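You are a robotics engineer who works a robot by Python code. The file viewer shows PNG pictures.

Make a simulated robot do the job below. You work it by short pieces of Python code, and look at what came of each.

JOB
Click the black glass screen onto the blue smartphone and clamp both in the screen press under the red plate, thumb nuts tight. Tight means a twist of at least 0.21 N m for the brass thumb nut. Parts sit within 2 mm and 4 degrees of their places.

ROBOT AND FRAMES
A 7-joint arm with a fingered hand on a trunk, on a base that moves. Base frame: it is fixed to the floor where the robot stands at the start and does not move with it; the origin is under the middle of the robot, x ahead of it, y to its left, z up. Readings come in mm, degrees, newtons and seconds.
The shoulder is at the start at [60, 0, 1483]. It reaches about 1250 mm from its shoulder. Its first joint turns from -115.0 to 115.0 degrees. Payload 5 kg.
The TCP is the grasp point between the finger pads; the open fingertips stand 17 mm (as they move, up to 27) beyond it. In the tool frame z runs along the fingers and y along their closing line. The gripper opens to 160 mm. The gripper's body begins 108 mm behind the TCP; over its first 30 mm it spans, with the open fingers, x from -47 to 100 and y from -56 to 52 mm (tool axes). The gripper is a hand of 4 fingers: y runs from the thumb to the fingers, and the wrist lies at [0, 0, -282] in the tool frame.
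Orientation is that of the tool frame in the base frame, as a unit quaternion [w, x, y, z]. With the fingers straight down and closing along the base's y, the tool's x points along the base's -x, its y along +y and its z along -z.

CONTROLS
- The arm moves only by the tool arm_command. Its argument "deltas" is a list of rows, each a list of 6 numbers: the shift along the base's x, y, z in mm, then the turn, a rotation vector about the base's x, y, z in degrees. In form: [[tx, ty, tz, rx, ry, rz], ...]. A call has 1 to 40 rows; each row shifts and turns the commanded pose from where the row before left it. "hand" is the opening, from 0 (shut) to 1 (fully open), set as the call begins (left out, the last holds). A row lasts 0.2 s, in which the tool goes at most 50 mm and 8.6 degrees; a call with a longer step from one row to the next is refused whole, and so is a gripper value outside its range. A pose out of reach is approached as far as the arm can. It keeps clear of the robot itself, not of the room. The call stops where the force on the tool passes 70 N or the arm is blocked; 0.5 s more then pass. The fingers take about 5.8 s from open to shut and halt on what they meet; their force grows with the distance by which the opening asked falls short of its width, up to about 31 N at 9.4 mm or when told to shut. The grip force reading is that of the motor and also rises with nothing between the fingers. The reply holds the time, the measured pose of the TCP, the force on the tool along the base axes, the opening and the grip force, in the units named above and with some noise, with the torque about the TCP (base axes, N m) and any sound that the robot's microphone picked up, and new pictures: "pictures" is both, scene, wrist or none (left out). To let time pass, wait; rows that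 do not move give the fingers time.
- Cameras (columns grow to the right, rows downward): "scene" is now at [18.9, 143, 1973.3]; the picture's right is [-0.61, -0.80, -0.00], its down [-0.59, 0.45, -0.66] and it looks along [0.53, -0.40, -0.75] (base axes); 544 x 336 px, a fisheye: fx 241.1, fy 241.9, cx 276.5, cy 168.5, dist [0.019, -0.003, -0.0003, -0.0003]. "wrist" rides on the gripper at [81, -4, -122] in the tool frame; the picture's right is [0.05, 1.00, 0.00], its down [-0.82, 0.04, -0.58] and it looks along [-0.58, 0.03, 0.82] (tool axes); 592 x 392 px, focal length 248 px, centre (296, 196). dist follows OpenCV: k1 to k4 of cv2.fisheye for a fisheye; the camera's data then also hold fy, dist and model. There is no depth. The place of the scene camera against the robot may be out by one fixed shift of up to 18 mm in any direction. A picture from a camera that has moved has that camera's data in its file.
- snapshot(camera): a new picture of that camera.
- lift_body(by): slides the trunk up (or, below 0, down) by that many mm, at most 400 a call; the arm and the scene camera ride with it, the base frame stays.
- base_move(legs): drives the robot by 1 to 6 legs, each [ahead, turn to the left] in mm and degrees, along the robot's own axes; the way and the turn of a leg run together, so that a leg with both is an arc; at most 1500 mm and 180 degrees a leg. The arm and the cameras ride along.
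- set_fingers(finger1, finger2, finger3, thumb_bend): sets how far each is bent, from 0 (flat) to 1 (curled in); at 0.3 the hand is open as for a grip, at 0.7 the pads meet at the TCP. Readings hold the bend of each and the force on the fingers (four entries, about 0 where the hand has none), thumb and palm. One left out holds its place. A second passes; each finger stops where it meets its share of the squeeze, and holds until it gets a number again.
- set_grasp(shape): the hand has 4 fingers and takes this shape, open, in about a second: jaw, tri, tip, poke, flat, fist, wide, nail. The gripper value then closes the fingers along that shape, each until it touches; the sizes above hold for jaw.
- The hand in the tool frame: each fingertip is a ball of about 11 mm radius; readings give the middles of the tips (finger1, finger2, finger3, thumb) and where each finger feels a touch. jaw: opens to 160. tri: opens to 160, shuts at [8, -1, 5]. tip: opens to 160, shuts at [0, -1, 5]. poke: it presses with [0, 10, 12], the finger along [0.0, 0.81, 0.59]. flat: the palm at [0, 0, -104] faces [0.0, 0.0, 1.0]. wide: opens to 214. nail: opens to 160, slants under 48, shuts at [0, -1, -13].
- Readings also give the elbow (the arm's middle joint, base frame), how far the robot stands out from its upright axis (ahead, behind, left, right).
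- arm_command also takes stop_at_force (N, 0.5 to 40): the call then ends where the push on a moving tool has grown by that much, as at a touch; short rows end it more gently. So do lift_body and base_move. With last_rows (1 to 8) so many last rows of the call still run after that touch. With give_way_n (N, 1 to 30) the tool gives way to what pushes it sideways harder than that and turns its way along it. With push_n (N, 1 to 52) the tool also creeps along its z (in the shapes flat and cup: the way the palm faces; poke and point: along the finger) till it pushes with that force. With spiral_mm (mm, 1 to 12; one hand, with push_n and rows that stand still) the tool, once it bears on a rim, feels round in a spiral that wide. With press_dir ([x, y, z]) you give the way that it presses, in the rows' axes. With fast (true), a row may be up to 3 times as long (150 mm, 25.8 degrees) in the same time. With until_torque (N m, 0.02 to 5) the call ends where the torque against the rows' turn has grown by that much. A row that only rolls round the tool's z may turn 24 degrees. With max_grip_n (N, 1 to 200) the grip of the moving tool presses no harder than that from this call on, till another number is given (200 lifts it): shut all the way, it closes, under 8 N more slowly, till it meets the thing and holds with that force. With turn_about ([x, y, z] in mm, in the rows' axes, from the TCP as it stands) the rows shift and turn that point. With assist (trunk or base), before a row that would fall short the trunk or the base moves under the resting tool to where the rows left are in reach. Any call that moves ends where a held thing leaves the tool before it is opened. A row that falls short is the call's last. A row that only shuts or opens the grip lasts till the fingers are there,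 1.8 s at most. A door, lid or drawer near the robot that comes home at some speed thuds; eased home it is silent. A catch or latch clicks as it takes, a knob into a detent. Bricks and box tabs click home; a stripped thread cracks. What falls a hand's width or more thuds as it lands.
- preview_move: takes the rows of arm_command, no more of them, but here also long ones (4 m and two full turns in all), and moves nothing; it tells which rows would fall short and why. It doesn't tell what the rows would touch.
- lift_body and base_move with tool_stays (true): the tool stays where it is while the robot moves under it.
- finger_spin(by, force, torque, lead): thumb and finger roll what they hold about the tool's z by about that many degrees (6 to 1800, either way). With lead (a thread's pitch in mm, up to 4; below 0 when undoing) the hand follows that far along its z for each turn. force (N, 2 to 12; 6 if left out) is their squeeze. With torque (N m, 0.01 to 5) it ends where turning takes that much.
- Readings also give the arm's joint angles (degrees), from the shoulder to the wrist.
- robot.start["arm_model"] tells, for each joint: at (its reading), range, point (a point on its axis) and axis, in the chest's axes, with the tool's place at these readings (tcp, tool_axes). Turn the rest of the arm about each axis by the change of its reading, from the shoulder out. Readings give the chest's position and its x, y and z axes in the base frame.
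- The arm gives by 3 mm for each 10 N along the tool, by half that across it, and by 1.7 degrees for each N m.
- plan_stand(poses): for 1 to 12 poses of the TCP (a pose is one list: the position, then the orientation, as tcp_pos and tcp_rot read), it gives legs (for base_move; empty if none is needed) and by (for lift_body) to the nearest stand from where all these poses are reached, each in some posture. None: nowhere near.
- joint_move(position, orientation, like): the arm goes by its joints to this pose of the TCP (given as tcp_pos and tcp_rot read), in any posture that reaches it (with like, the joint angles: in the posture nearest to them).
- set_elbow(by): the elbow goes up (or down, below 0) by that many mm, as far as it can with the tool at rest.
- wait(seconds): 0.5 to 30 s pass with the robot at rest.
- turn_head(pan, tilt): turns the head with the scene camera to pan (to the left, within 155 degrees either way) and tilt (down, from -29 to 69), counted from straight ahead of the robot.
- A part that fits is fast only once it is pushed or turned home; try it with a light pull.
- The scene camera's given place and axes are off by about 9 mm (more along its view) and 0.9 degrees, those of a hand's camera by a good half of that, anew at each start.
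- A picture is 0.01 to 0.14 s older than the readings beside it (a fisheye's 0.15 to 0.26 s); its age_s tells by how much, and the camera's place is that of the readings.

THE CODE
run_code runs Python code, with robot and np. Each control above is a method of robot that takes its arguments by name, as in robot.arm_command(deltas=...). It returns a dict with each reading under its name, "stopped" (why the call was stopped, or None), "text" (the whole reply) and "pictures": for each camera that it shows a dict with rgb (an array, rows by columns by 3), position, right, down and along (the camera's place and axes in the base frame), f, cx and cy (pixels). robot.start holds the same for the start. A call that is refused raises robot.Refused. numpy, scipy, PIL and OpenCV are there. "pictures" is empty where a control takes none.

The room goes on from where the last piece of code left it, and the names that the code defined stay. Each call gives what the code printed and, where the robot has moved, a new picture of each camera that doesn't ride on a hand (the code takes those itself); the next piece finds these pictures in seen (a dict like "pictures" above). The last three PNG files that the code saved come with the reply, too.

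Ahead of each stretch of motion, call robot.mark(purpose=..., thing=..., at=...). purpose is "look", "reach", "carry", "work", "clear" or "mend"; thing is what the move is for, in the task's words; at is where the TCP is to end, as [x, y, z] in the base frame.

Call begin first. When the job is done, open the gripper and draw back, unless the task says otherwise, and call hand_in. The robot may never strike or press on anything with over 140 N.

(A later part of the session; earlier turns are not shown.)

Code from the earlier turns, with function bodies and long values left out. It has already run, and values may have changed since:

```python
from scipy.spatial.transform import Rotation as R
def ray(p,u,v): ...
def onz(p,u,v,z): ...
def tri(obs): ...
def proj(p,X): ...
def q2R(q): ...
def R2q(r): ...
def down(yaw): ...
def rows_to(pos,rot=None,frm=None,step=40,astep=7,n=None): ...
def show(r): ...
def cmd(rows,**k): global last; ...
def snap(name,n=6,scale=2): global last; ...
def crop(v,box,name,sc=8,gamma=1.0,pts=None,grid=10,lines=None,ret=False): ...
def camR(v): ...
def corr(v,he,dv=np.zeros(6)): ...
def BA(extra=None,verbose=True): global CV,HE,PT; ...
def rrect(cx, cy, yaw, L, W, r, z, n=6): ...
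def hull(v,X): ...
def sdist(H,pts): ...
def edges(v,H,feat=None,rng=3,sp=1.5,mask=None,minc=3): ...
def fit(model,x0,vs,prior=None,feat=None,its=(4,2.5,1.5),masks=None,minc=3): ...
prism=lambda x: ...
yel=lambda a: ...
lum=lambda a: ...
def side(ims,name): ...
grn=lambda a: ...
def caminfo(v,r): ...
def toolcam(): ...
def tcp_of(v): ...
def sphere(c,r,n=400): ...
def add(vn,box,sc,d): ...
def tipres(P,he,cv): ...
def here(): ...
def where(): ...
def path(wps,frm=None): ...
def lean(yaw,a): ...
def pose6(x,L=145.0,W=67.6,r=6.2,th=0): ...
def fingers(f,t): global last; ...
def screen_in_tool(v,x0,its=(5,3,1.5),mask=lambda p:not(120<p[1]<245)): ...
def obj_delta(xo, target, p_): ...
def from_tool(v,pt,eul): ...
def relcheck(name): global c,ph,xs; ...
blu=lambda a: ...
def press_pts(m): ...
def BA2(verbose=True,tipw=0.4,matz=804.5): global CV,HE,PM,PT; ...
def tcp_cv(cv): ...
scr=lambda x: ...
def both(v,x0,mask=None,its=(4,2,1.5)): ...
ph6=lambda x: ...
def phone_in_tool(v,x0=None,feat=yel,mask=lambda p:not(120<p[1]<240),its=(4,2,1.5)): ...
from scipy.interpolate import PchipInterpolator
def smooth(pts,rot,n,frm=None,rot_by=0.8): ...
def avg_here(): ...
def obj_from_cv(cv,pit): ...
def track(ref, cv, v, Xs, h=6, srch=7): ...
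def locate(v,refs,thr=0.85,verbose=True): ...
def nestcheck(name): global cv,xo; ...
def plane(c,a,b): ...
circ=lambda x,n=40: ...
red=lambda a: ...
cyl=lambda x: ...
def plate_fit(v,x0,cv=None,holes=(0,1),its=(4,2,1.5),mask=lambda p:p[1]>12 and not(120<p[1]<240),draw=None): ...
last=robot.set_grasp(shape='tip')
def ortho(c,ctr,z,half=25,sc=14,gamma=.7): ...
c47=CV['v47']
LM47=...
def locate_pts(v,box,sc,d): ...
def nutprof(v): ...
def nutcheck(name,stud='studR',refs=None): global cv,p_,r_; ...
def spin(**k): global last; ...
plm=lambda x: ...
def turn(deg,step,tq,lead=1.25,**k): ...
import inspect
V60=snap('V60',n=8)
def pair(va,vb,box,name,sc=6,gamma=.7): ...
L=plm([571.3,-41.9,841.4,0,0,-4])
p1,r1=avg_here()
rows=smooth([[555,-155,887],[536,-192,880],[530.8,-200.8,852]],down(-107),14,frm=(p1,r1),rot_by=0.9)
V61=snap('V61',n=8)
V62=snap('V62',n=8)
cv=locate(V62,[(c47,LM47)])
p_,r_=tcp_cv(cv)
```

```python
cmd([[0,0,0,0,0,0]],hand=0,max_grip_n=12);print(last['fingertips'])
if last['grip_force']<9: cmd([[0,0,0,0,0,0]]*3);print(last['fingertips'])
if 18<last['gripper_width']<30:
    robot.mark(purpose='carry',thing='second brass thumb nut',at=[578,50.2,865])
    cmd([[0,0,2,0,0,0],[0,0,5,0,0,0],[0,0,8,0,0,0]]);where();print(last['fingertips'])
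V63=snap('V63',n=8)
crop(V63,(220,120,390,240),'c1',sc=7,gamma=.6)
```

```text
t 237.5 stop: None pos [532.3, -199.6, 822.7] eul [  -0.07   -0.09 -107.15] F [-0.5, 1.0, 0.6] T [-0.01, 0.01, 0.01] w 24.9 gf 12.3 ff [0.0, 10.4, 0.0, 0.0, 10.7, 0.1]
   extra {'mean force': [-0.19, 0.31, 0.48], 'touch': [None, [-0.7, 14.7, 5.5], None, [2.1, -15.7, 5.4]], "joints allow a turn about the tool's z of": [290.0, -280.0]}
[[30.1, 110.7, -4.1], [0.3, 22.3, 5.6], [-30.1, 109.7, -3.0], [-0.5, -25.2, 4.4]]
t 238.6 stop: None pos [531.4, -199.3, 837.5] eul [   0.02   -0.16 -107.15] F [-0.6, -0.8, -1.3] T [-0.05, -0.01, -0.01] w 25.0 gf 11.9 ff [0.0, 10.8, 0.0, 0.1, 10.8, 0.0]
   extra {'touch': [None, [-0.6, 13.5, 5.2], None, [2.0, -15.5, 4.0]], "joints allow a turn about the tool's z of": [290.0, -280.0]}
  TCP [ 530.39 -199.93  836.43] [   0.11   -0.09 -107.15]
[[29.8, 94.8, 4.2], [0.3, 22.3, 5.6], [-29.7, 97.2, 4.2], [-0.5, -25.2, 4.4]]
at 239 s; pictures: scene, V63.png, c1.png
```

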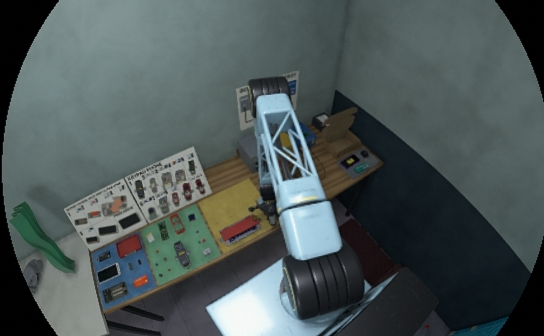

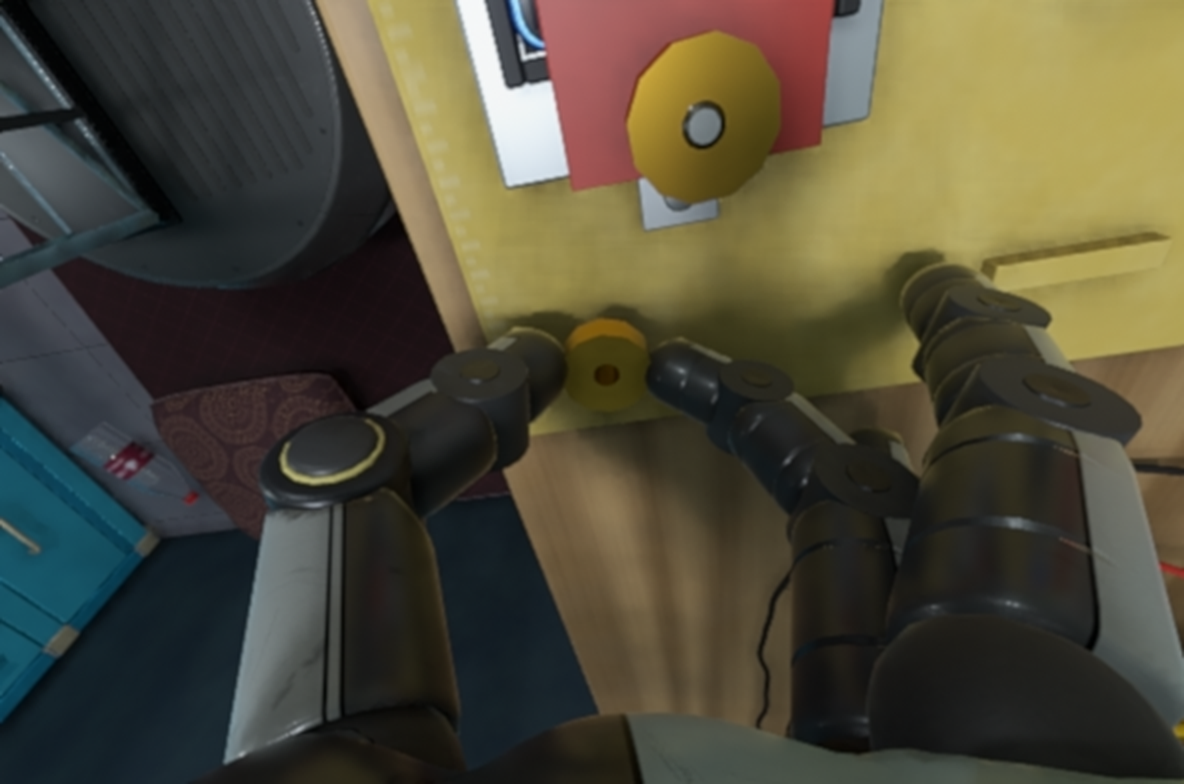

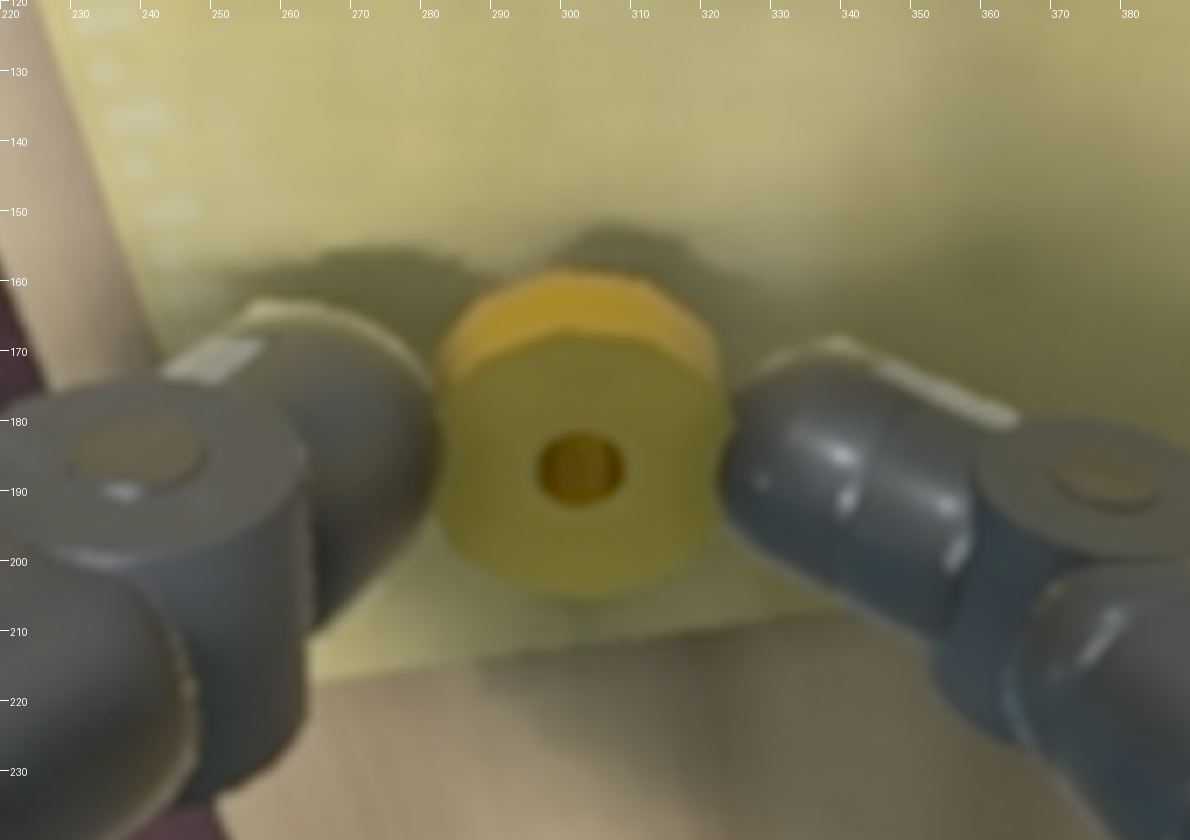

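```python
print(np.array(nutprof(V62)).tolist());print(np.array(nutprof(V63)).tolist())
tc=toolcam()
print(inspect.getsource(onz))
print(onz(tc,(303.0,187.0),4.0))
p1,r1=avg_here()
def carry_rows(yaw_end,n=30,end=(578.2,50.2,880)):
    P=np.array([p1,[531,-199,868],[540,-170,893],[565,-40,898],[577,42,892],end],float)
    s=np.r_[0,np.cumsum(np.linalg.norm(np.diff(P,axis=0),axis=1))];s/=s[-1]
    t=np.linspace(0,1,n+1);u=(1-np.cos(np.pi*t))/2;u=0.25*t+0.75*u
    Q=PchipInterpolator(s,P)(u)
    w=np.ones(n);w[:4]=[0.0,0.15,0.45,0.8];w[-3:]=[0.75,0.4,0.1];w=w/w.sum()*(yaw_end+107.15)
    return [list(map(float,np.r_[Q[i+1]-Q[i],0,0,w[i]])) for i in range(n)],Q,np.r_[0,np.cumsum(w)]-107.15
for ye in (60,90,120):
    rows,Q,Y=carry_rows(ye,n=int((ye+107)/8.4)+5)
    print(ye,len(rows),np.abs(rows).max(0));print(robot.preview_move(deltas=rows)['text'])
```

```text
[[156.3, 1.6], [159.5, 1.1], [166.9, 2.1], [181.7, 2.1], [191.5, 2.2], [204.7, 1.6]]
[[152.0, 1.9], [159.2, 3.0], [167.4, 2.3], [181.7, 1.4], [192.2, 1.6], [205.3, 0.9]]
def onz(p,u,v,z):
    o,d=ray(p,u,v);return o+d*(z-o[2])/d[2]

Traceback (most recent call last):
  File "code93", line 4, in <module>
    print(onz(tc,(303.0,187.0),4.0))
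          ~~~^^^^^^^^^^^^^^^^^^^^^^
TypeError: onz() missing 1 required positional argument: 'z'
at 239 s; pictures: none, as the robot has not moved
```

```python
print(onz(tc,303.0,187.0,4.0))
p1,r1=avg_here()
def carry_rows(yaw_end,n=30,end=(578.2,50.2,880)):
    P=np.array([p1,[531,-199,868],[540,-170,893],[565,-40,898],[577,42,892],end],float)
    s=np.r_[0,np.cumsum(np.linalg.norm(np.diff(P,axis=0),axis=1))];s/=s[-1]
    t=np.linspace(0,1,n+1);u=(1-np.cos(np.pi*t))/2;u=0.25*t+0.75*u
    Q=PchipInterpolator(s,P)(u)
    w=np.ones(n);w[:4]=[0.0,0.15,0.45,0.8];w[-3:]=[0.75,0.4,0.1];w=w/w.sum()*(yaw_end+107.15)
    return [list(map(float,np.r_[Q[i+1]-Q[i],0,0,w[i]])) for i in range(n)],Q,np.r_[0,np.cumsum(w)]-107.15
for ye in (60,90,120):
    rows,Q,Y=carry_rows(ye,n=int((ye+107)/8.4)+5)
    print(ye,len(rows),np.abs(rows).max(0));print(robot.preview_move(deltas=rows)['text'])
sc_=robot.snapshot(camera='scene')['pictures']['scene']
im=np.mean([robot.snapshot(camera='scene')['pictures']['scene']['rgb'].astype(float) for i in range(6)],0)
crop(dict(rgb=im),(130,170,290,290),'c1',sc=7)
```

```text
[-0.93  4.42  4.  ]
60 24 [ 4.16 18.45 10.26  0.    0.    8.51]
every row is in reach
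fingertips at the last pose, as now bent (base frame): [[482.0, 70.0, 876.0], [560.0, 60.0, 874.0], [510.0, 123.0, 876.0], [601.0, 37.0, 876.0]]
90 28 [ 3.59 15.82  8.79  0.    0.    8.34]
every row is in reach
fingertips at the last pose, as now bent (base frame): [[484.0, 18.0, 877.0], [557.0, 49.0, 874.0], [482.0, 78.0, 877.0], [604.0, 49.0, 876.0]]
120 32 [ 3.15 13.85  7.69  0.    0.    8.22]
every row is in reach
fingertips at the last pose, as now bent (base frame): [[512.0, -25.0, 876.0], [560.0, 38.0, 874.0], [480.0, 26.0, 876.0], [600.0, 61.0, 876.0]]
at 239 s; pictures: scene, c1.png
```

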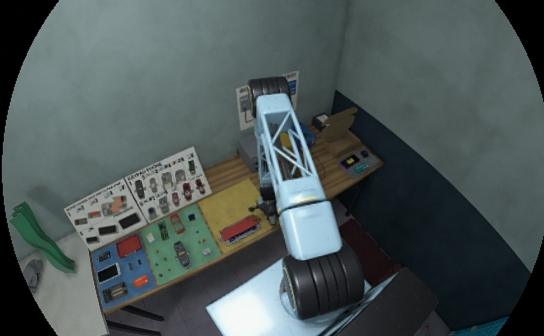

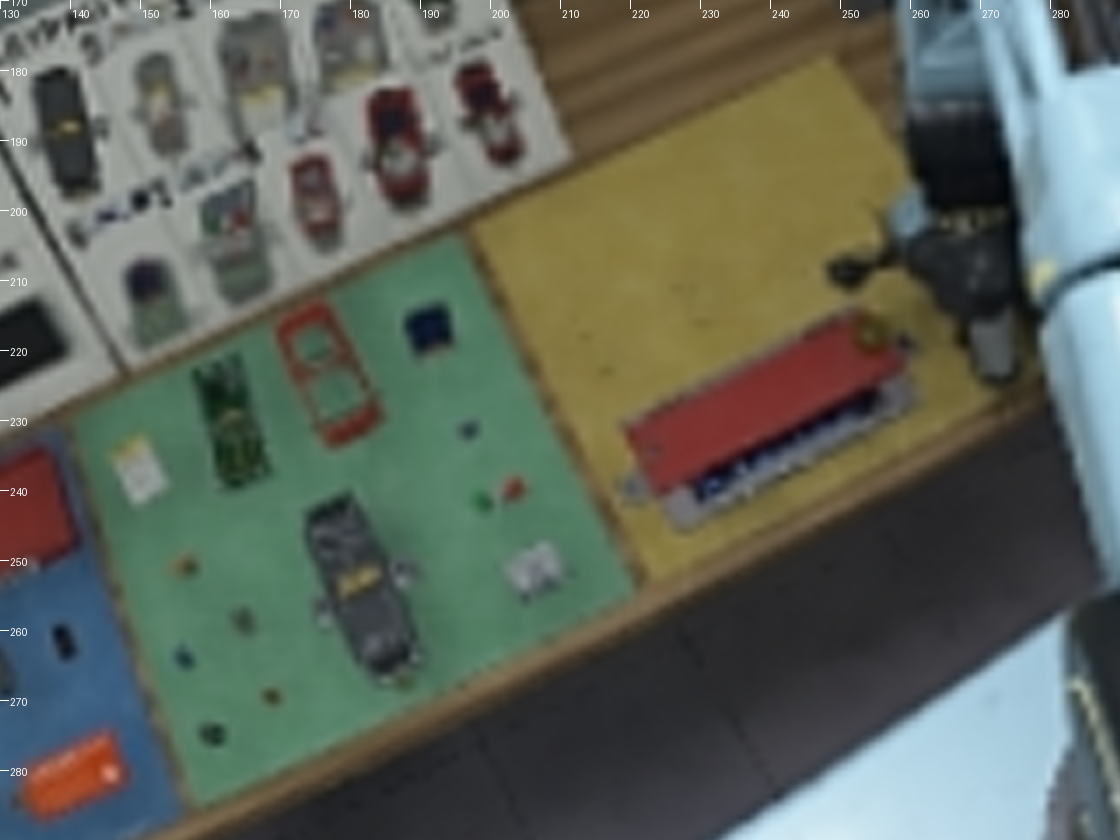

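```python
tc=corr(toolcam(),HE)
nut_t=onz(tc,303.0,187.0,4.0);print(nut_t)
ye=150
end=PT['studL']+np.array([0.3,0,0])-down(ye).apply([nut_t[0],nut_t[1],0]);end[2]=880;print(end)
rows,Q,Y=carry_rows(ye,n=35,end=end);print(np.abs(rows).max(0))
tips=np.array(last['fingertips']);mn=1e9
for q,y in zip(Q,Y):
    for t_ in tips:
        w_=q+down(y).apply(t_)
        loc=R.from_euler('z',4,degrees=True).apply(w_-[571.4,-41.6,0])
        d=np.linalg.norm([max(abs(loc[0])-29,0),max(abs(loc[1])-107,0),max(loc[2]-857,0)])-15
        mn=min(mn,d)
print('min clearance',mn)
pv=robot.preview_move(deltas=rows)['text'];print(pv)
if mn>2 and 'every row' in pv and abs(nut_t[1])<1.5:
    robot.mark(purpose='carry',thing='second brass thumb nut',at=[float(end[0]),float(end[1]),865])
    cmd(rows);where();print(last['fingertips'],last['joint angles'])
    V64=snap('V64',n=8)
    c_=corr(V64,HE)
    crop(V64,(180,40,460,240),'c1',sc=4,gamma=.7,pts=proj(c_,np.array(list(PT.values()))))
```

```text
[-1.05  0.19  4.  ]
[579.13  49.86 880.  ]
[ 2.89 12.65  7.02  0.    0.    8.39]
min clearance 2.3999999999998636
every row is in reach
fingertips at the last pose, as now bent (base frame): [[559.0, -49.0, 877.0], [569.0, 29.0, 874.0], [506.0, -21.0, 877.0], [592.0, 70.0, 876.0]]
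t 246.0 stop: None pos [579.7, 46.6, 880.9] eul [  0.17  -0.19 149.98] F [-0.1, -0.7, 0.2] T [-0.02, 0.05, -0.02] w 25.0 gf 12.2 ff [0.1, 10.7, 0.0, 0.1, 10.8, 0.1]
   extra {'touch': [None, [-1.3, 14.3, 5.1], None, [2.3, -15.0, 3.5]], "joints allow a turn about the tool's z of": [360.0, -30.0]}
  TCP [580.15  47.45 882.1 ] [  0.12  -0.13 150.05]
[[30.1, 93.9, 4.3], [0.3, 22.3, 5.6], [-29.8, 94.4, 5.6], [-0.5, -25.2, 4.4]] [-16.9, 70.5, -12.6, 111.1, -85.6, -11.9, -141.9]
at 246 s; pictures: scene, V64.png, c1.png
```

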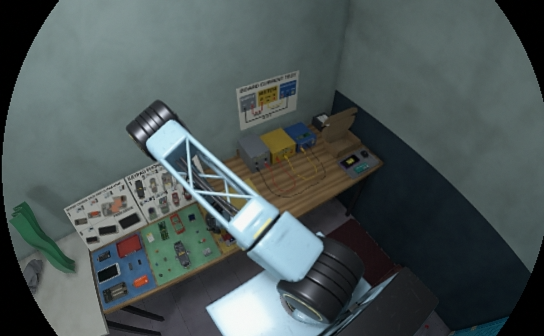

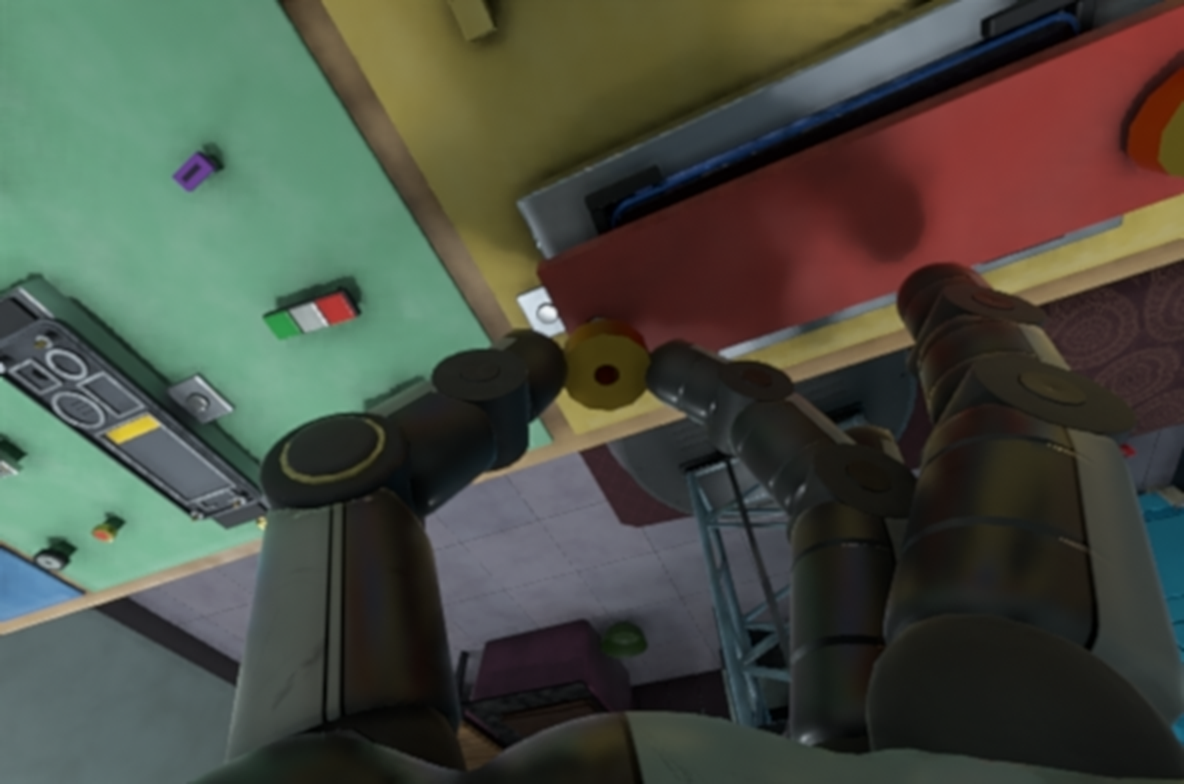

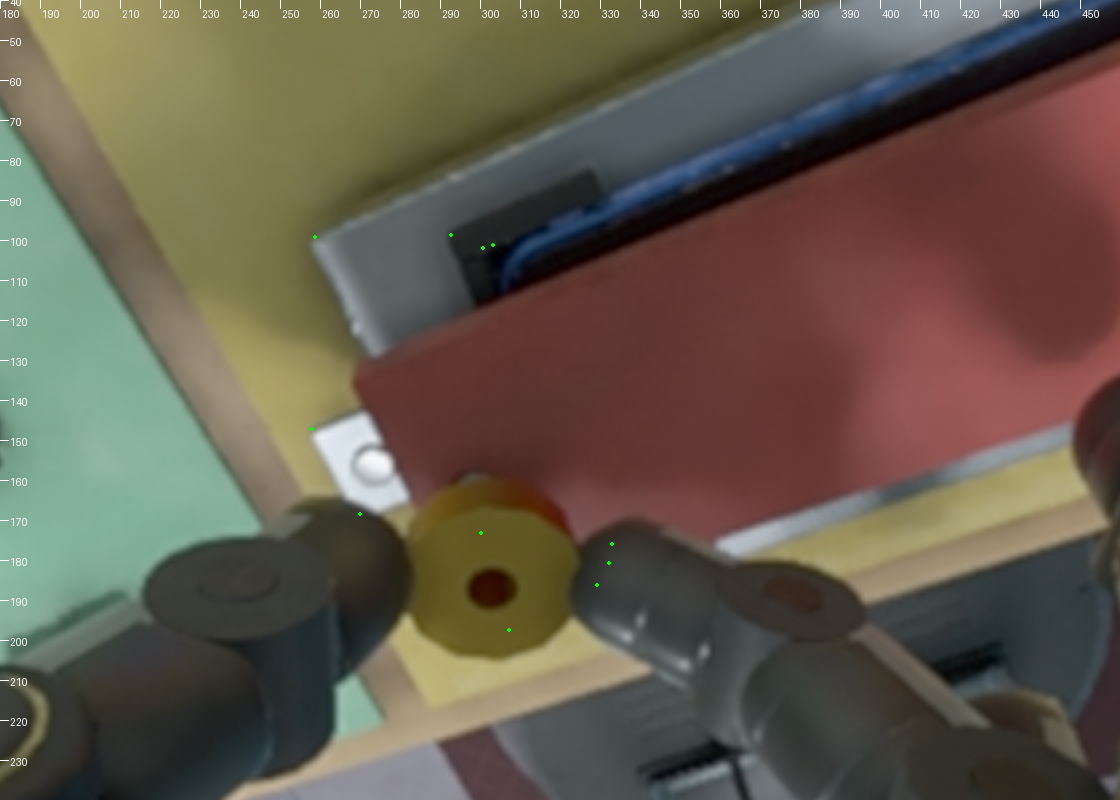

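```python
V65=snap('V65',n=12)
c_=corr(V65,HE);print(tcp_cv(c_)[0])
crop(V65,(245,85,345,215),'c1',sc=9,gamma=.6)
crop(V65,(470,0,592,130),'c2',sc=7,gamma=.6,pts=proj(c_,np.array(list(PT.values()))))
print(np.array(nutprof(V65)).tolist())
```

```text
[580.15  47.45 882.1 ]
[[159.2, 0.5], [167.0, 1.3], [182.1, 2.7], [192.0, 2.5], [204.9, 5.6]]
at 246 s; pictures: V65.png, c1.png, c2.png
```

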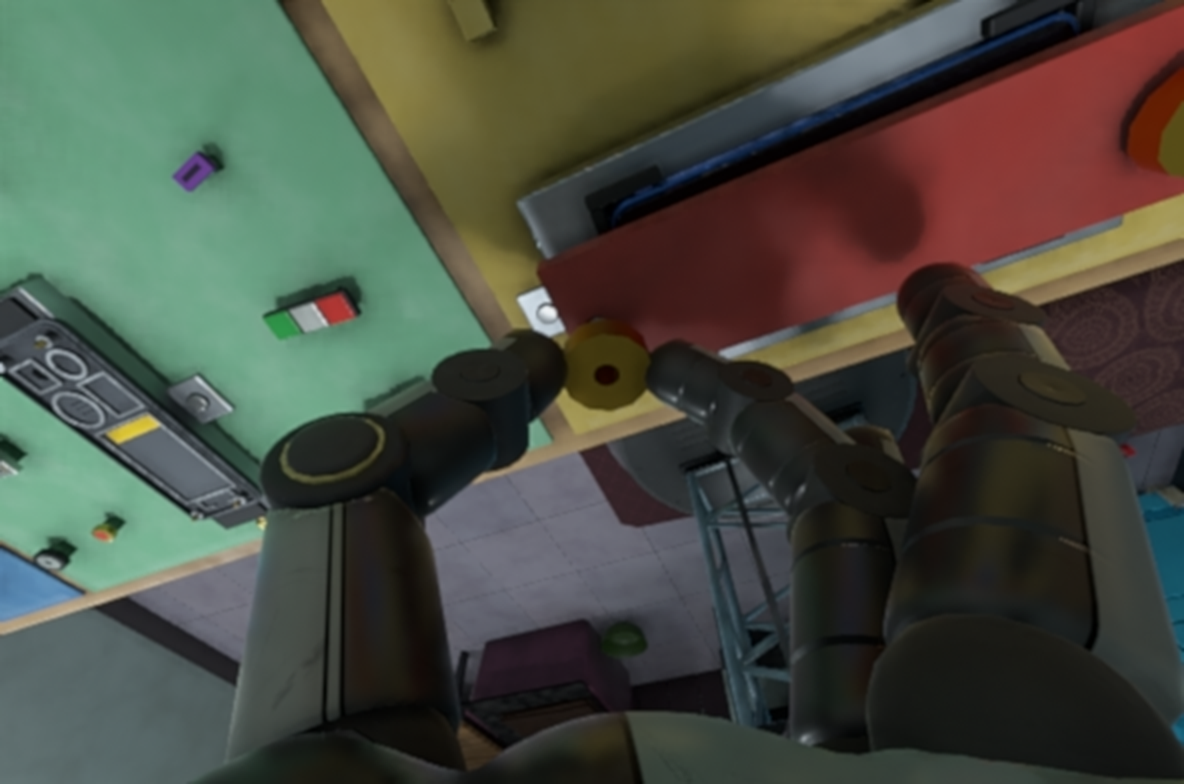

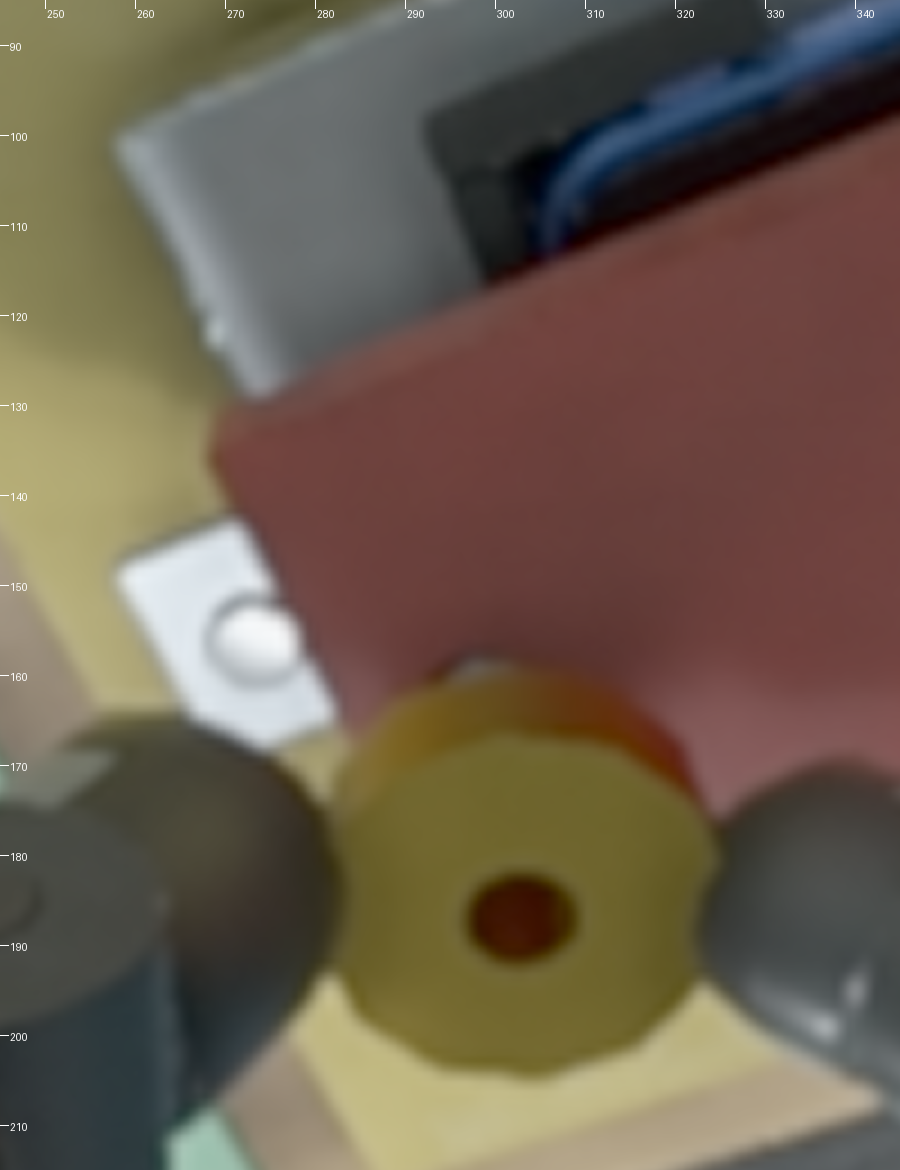

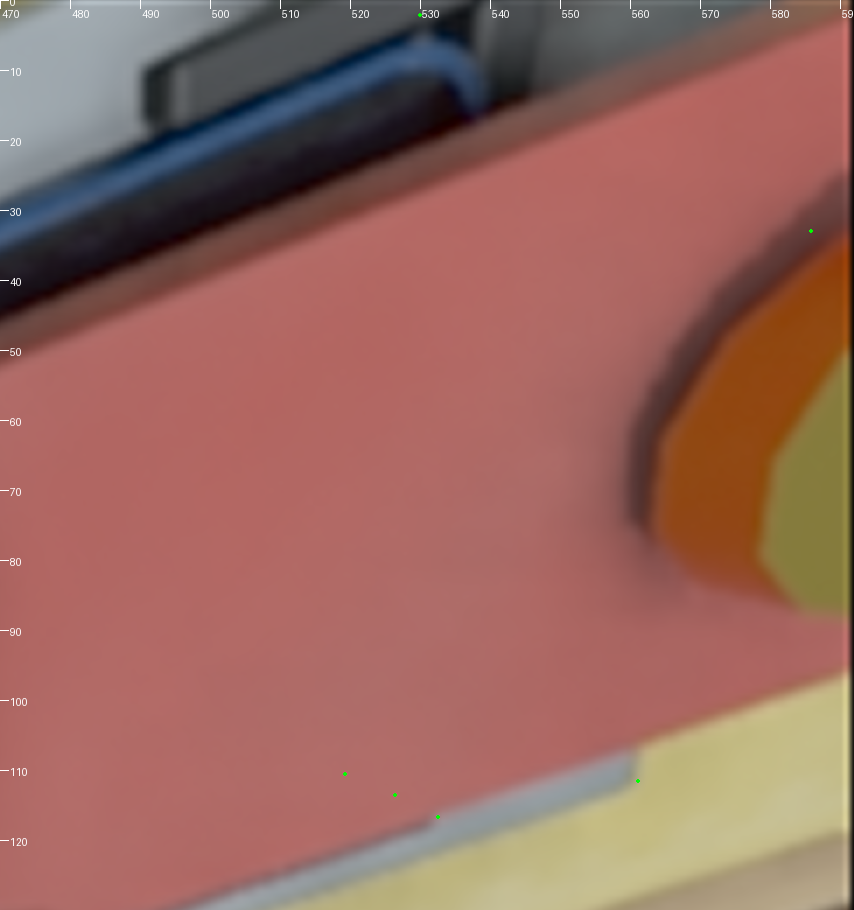

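```python
cv=locate_pts(V65,(0,0),1,{'prFL':(257.7,100.2),'gFL':(292.0,99.3),'tabFL':(257.7,147.9),'prNR':(560.9,111.8),'gNR':(532.3,117.3)})
c65=cv
p_,r_=tcp_cv(cv);print(p_)
nut_t=onz(tc,302.9,187.05,4.0)
nb=p_+r_.apply([nut_t[0],nut_t[1],18.7]);print('nut bottom centre',nb,'to stud',PT['studL']-nb)
crop(V65,(245,85,345,215),'c1',sc=9,gamma=.6,pts=np.vstack([proj(cv,circ([*PT['studL'][:2],841.4,4.0])),proj(cv,plm([571.3,-41.9,841.4,0,0,-4])),proj(tc,circ([nut_t[0],nut_t[1],18.7,14.5])),proj(tc,circ([nut_t[0],nut_t[1],4,14.5]))]))
```

```text
locate [ 0.08 -0.56 -0.48 -0.03 -0.01 -0.07] [0.37 0.19 0.23 0.16 0.12]
[580.3   46.91 881.58]
nut bottom centre [579.23  47.33 862.89] to stud [-1.41  2.89 -5.86]
at 246 s; pictures: c1.png
```

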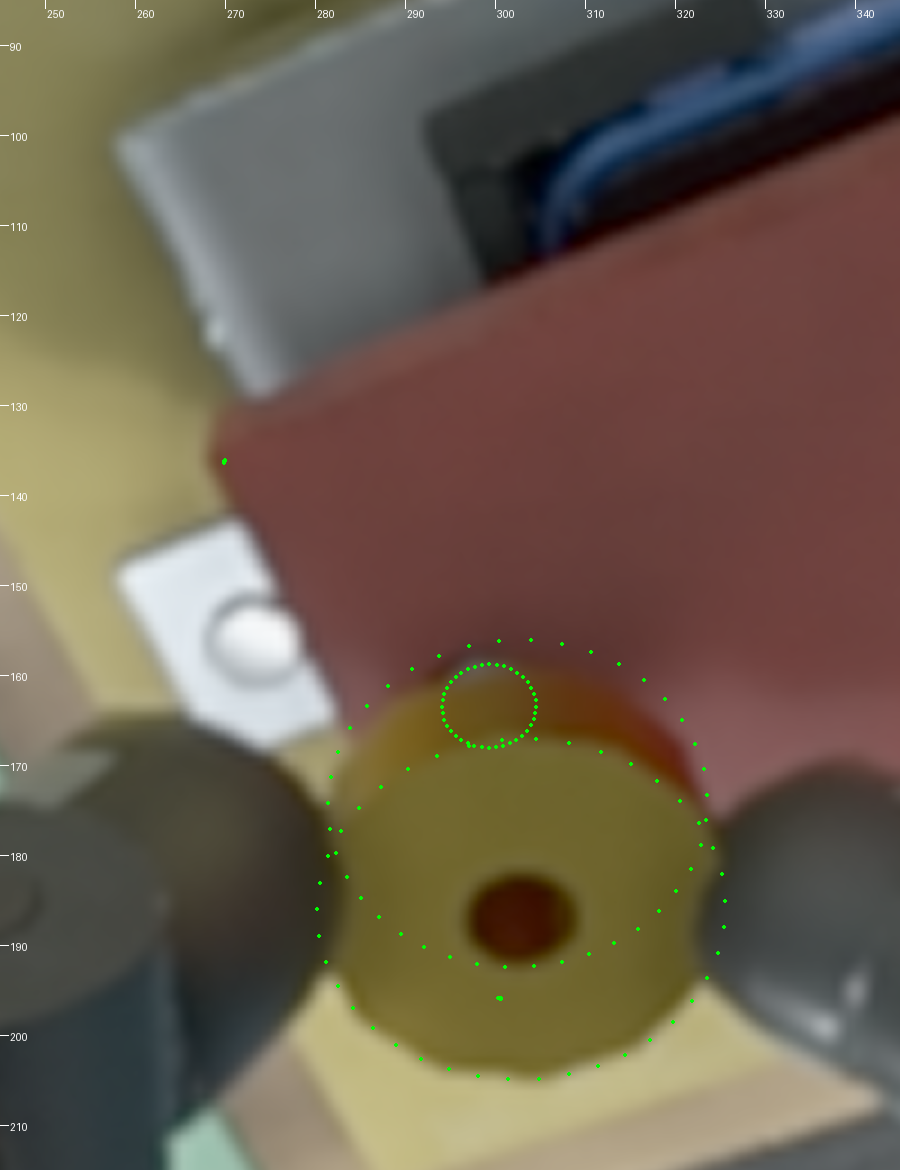

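```python
cmd([[-0.5,1.2,-1.2,0,0,0],[-0.4,1.1,-1.4,0,0,0],[-0.1,0.4,-0.9,0,0,0]]);where()
LM65=[PT[k] for k in ('prFL','gFL','tabFL','prNR','gNR')]+[onz(c65,*uv,z) for uv,z in (((98,86),809),((137,163),808),((175,150),808),((240,17),812))]
V66=snap('V66',n=10)
cv=locate(V66,[(c65,LM65)]);p_,r_=tcp_cv(cv);print(p_)
nb=p_+r_.apply([nut_t[0],nut_t[1],18.7]);print('nut bottom centre',nb,'to stud',PT['studL']-nb);print(np.array(nutprof(V66)).tolist())
```

```text
t 246.8 stop: None pos [578.5, 50.6, 877.4] eul [  0.17  -0.19 149.98] F [0.0, -0.9, -0.4] T [0.03, 0.0, 0.03] w 25.0 gf 12.1 ff [0.1, 10.7, 0.0, 0.0, 10.7, 0.0]
   extra {'touch': [None, [-1.0, 14.8, 5.9], None, [2.2, -15.0, 4.0]], "joints allow a turn about the tool's z of": [360.0, -30.0]}
  TCP [580.35  51.49 877.78] [  0.     0.02 149.9 ]
locate [-1.07 -1.18 -0.22 -0.1   0.05  0.05] res [0.73 0.03 0.13 0.15 0.16 0.13 0.03 0.18 0.14]
[579.13  50.02 877.56]
nut bottom centre [578.11  50.42 858.86] to stud [-0.29 -0.2  -1.83]
[[157.9, 0.9], [160.2, 0.8], [167.0, 1.4], [182.1, 2.8], [192.0, 2.6], [204.9, 5.4]]
at 247 s; pictures: scene, V66.png
```

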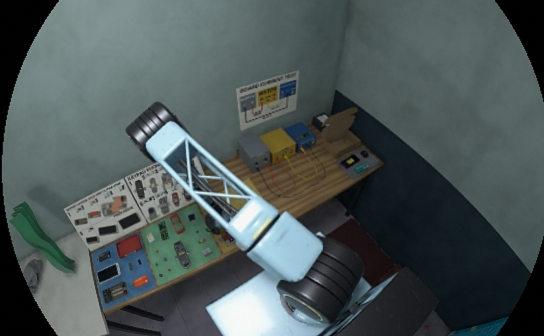

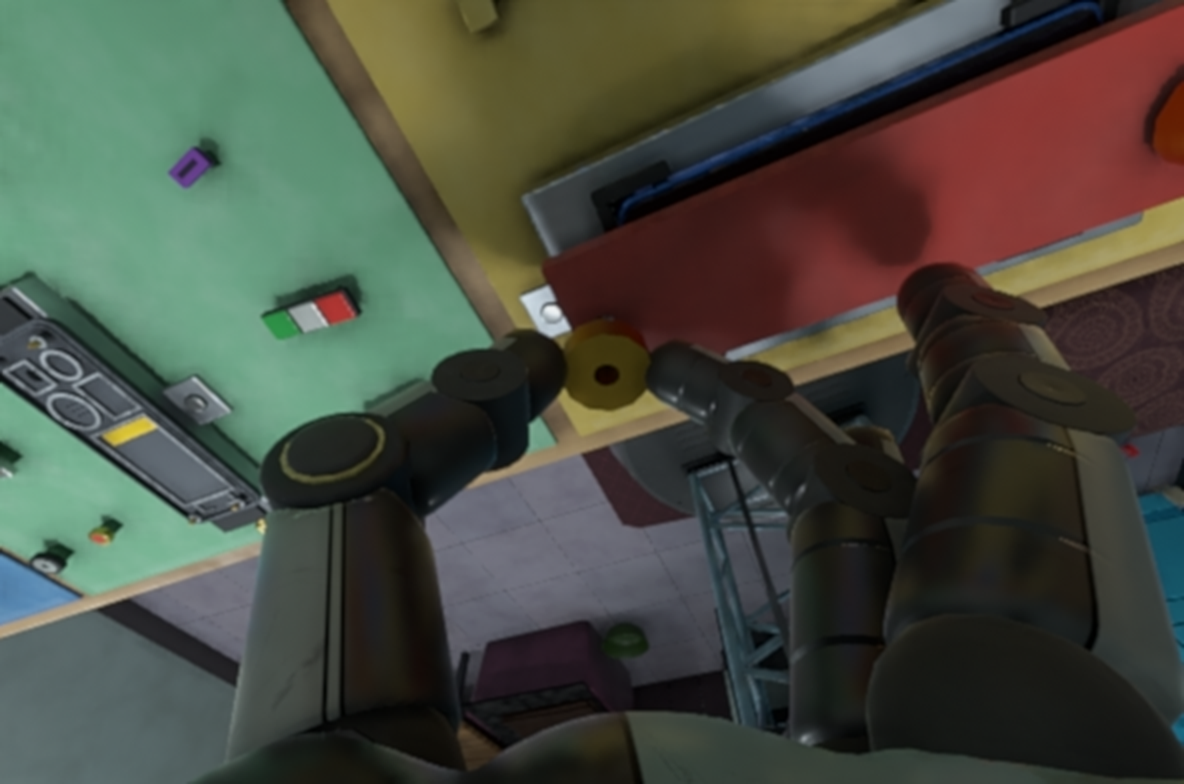

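```python
cmd([[-0.05,0,-0.7,0,0,0]]*3+[[0,0,-0.7,0,0,0]]*3+[[0,0,-0.95,0,0,0]]*10,stop_at_force=3);where();print(last['fingertips'])
def chk(name):
    global cv,p_,r_
    v=snap(name,n=8)
    cv=locate(v,[(c65,LM65)]);p_,r_=tcp_cv(cv);print(p_,'stud in tool',r_.inv().apply(PT['studL']-p_));print(np.array(nutprof(v)).tolist())
    crop(v,(220,120,390,240),'c1',sc=7,gamma=.6);return v
V67=chk('V67')
```

```text
t 250.6 stop: stopped in row 16: the force on the tool changed by as much as was asked; the commanded pose now lies on the row's line, as far along as the tool got pos [577.7, 49.7, 864.6] eul [  0.17  -0.19 149.87] F [-2.0, -0.8, -1.6] T [-0.03, -0.01, 0.01] w 25.1 gf 11.7 ff [0.0, 11.5, 0.0, 0.0, 10.6, 0.0]
   extra {'touch': [None, [-0.9, 13.8, 6.0], None, [2.3, -14.7, 3.9]], "joints allow a turn about the tool's z of": [360.0, -30.0], 'stopped in row 16': "the force on the tool changed by as much as was asked; the commanded pose now lies on the row's line, as far along as the tool got"}
  TCP [578.86  48.62 865.09] [  0.16  -0.12 150.  ]
[[30.1, 93.9, 4.3], [0.3, 22.3, 5.6], [-29.8, 94.4, 5.6], [-0.5, -25.2, 4.4]]
locate [-0.    1.23 -0.07 -0.05  0.    0.05] res [0.26 0.52 0.25 0.03 7.65 0.19 0.25 0.05 0.32]
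[578.81  49.67 864.98] stud in tool [-1.12 -0.01  7.96]
[[159.4, 0.7], [166.9, 1.4], [181.9, 1.9], [187.5, 1.0], [192.1, 2.8], [205.1, 5.1]]
at 251 s; pictures: scene, V67.png, c1.png
```

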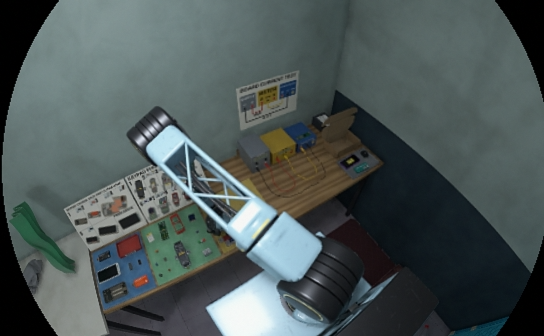

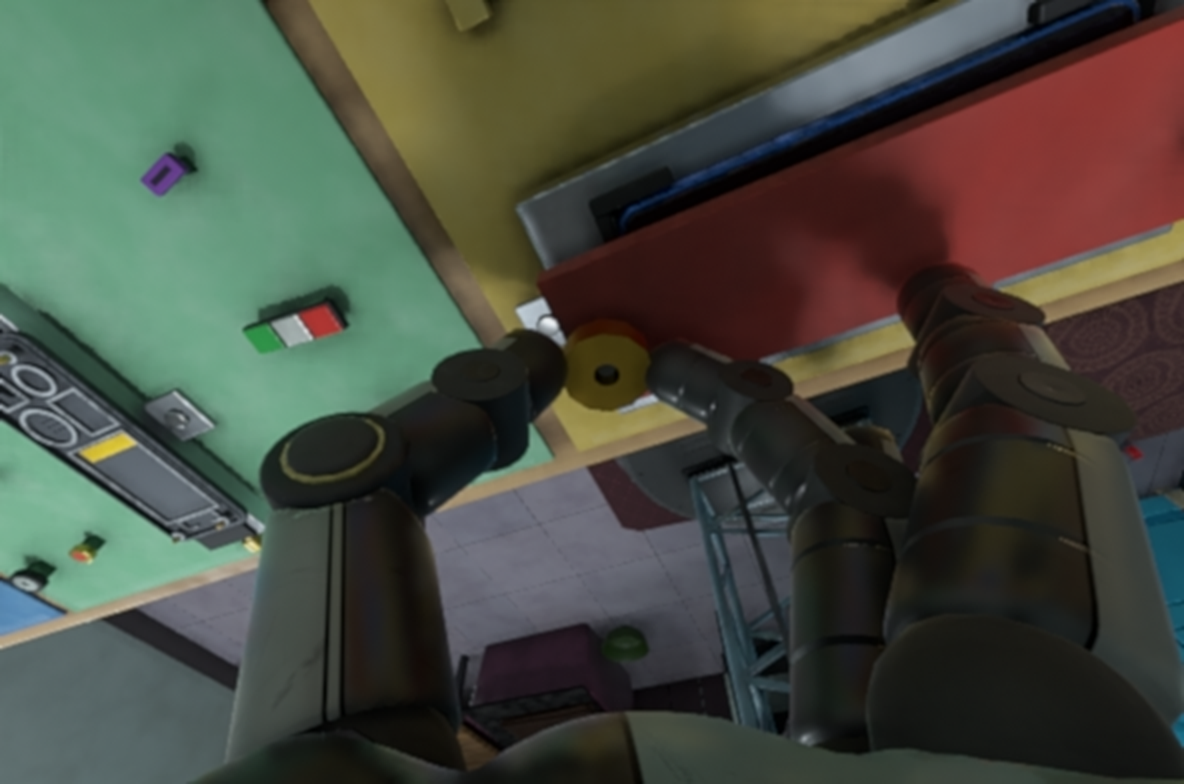

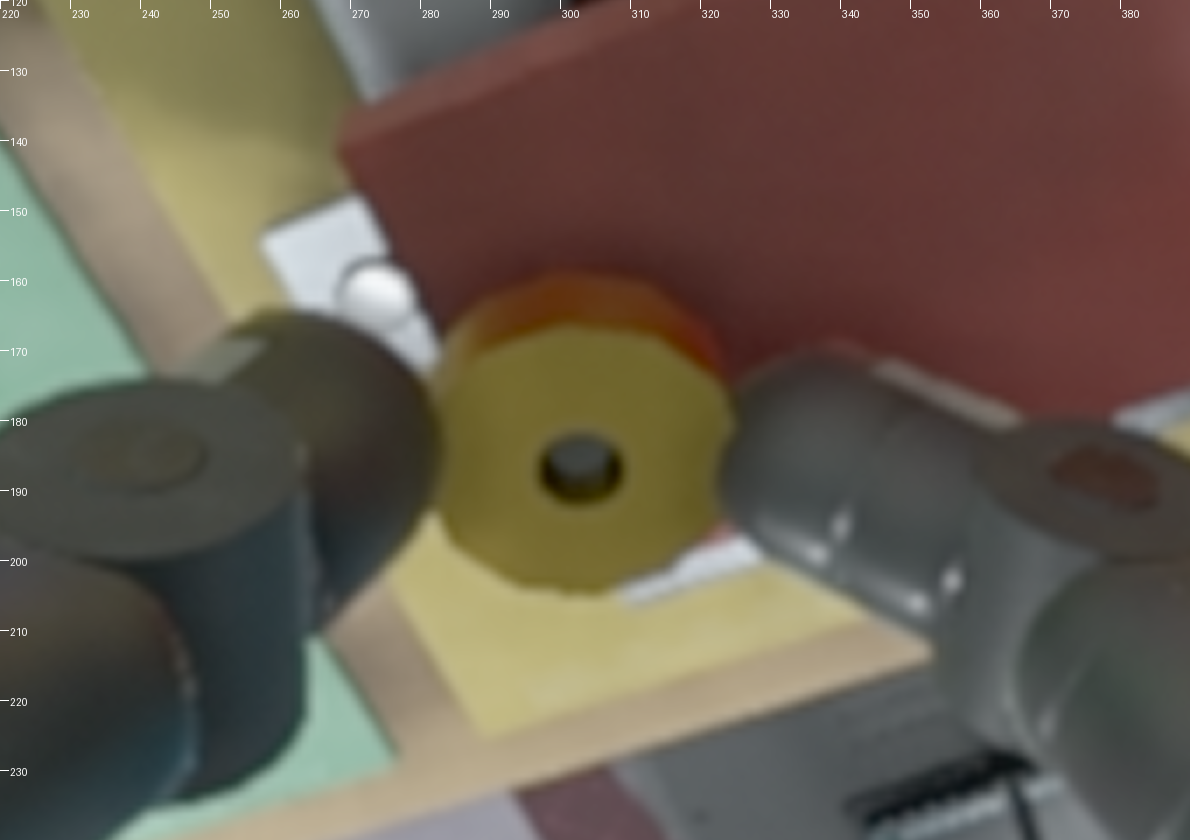

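```python
def stroke(deg,lead=1.25,top=23.5):
    n=int(np.ceil(abs(deg)/top))+1
    w=np.ones(n);w[0]=w[-1]=0.5;w=w/w.sum()*deg
    return [[0,0,float(-lead*s/360),0,0,float(-s)] for s in w]
off=r_.apply([-1.05,0.1,0]);off[2]=0;print(off)
rows=stroke(480)
try:
    print(robot.preview_move(deltas=rows)['text'])
except Exception as e: print(e)
robot.mark(purpose='work',thing='second brass thumb nut (screw it down)',at=[577.8,50.2,863.2])
try:
    cmd(rows,turn_about=[float(x) for x in off],until_torque=0.16);where();print(last['fingertips'],last['joint angles'])
    V68=snap('V68',n=8);print(np.array(nutprof(V68)).tolist());crop(V68,(220,120,390,240),'c1',sc=7,gamma=.6,pts=proj(corr(V68,HE),np.array(list(PT.values()))))
except robot.Refused as e: print('refused',e)
```

```text
[-0.96  0.44  0.  ]
every row is in reach
fingertips at the last pose, as now bent (base frame): [[505.0, 117.0, 858.0], [568.0, 70.0, 857.0], [557.0, 147.0, 858.0], [591.0, 29.0, 859.0]]
t 255.6 stop: None pos [577.7, 50.3, 863.3] eul [-0.06 -0.22 29.8 ] F [3.3, -0.1, 0.1] T [-0.01, 0.01, 0.03] w 25.7 gf 12.0 ff [0.0, 10.2, 0.1, 0.0, 12.7, 0.0]
   extra {'touch': [None, [-1.7, 14.2, 5.5], None, [0.9, -15.2, 3.4]], "joints allow a turn about the tool's z of": [40.0, -360.0]}
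  TCP [575.98  50.06 863.65] [-0.05 -0.25 29.89]
[[30.1, 93.9, 4.3], [0.3, 22.3, 5.6], [-29.8, 94.4, 5.6], [-0.5, -25.2, 4.4]] [20.9, 77.8, 28.1, 110.1, 77.6, -27.9, 149.6]
[[153.0, 0.5], [159.8, 1.1], [167.2, 2.6], [182.0, 1.4], [189.6, 3.7], [192.4, 4.1], [205.7, 1.2]]
at 256 s; pictures: scene, V68.png, c1.png
```

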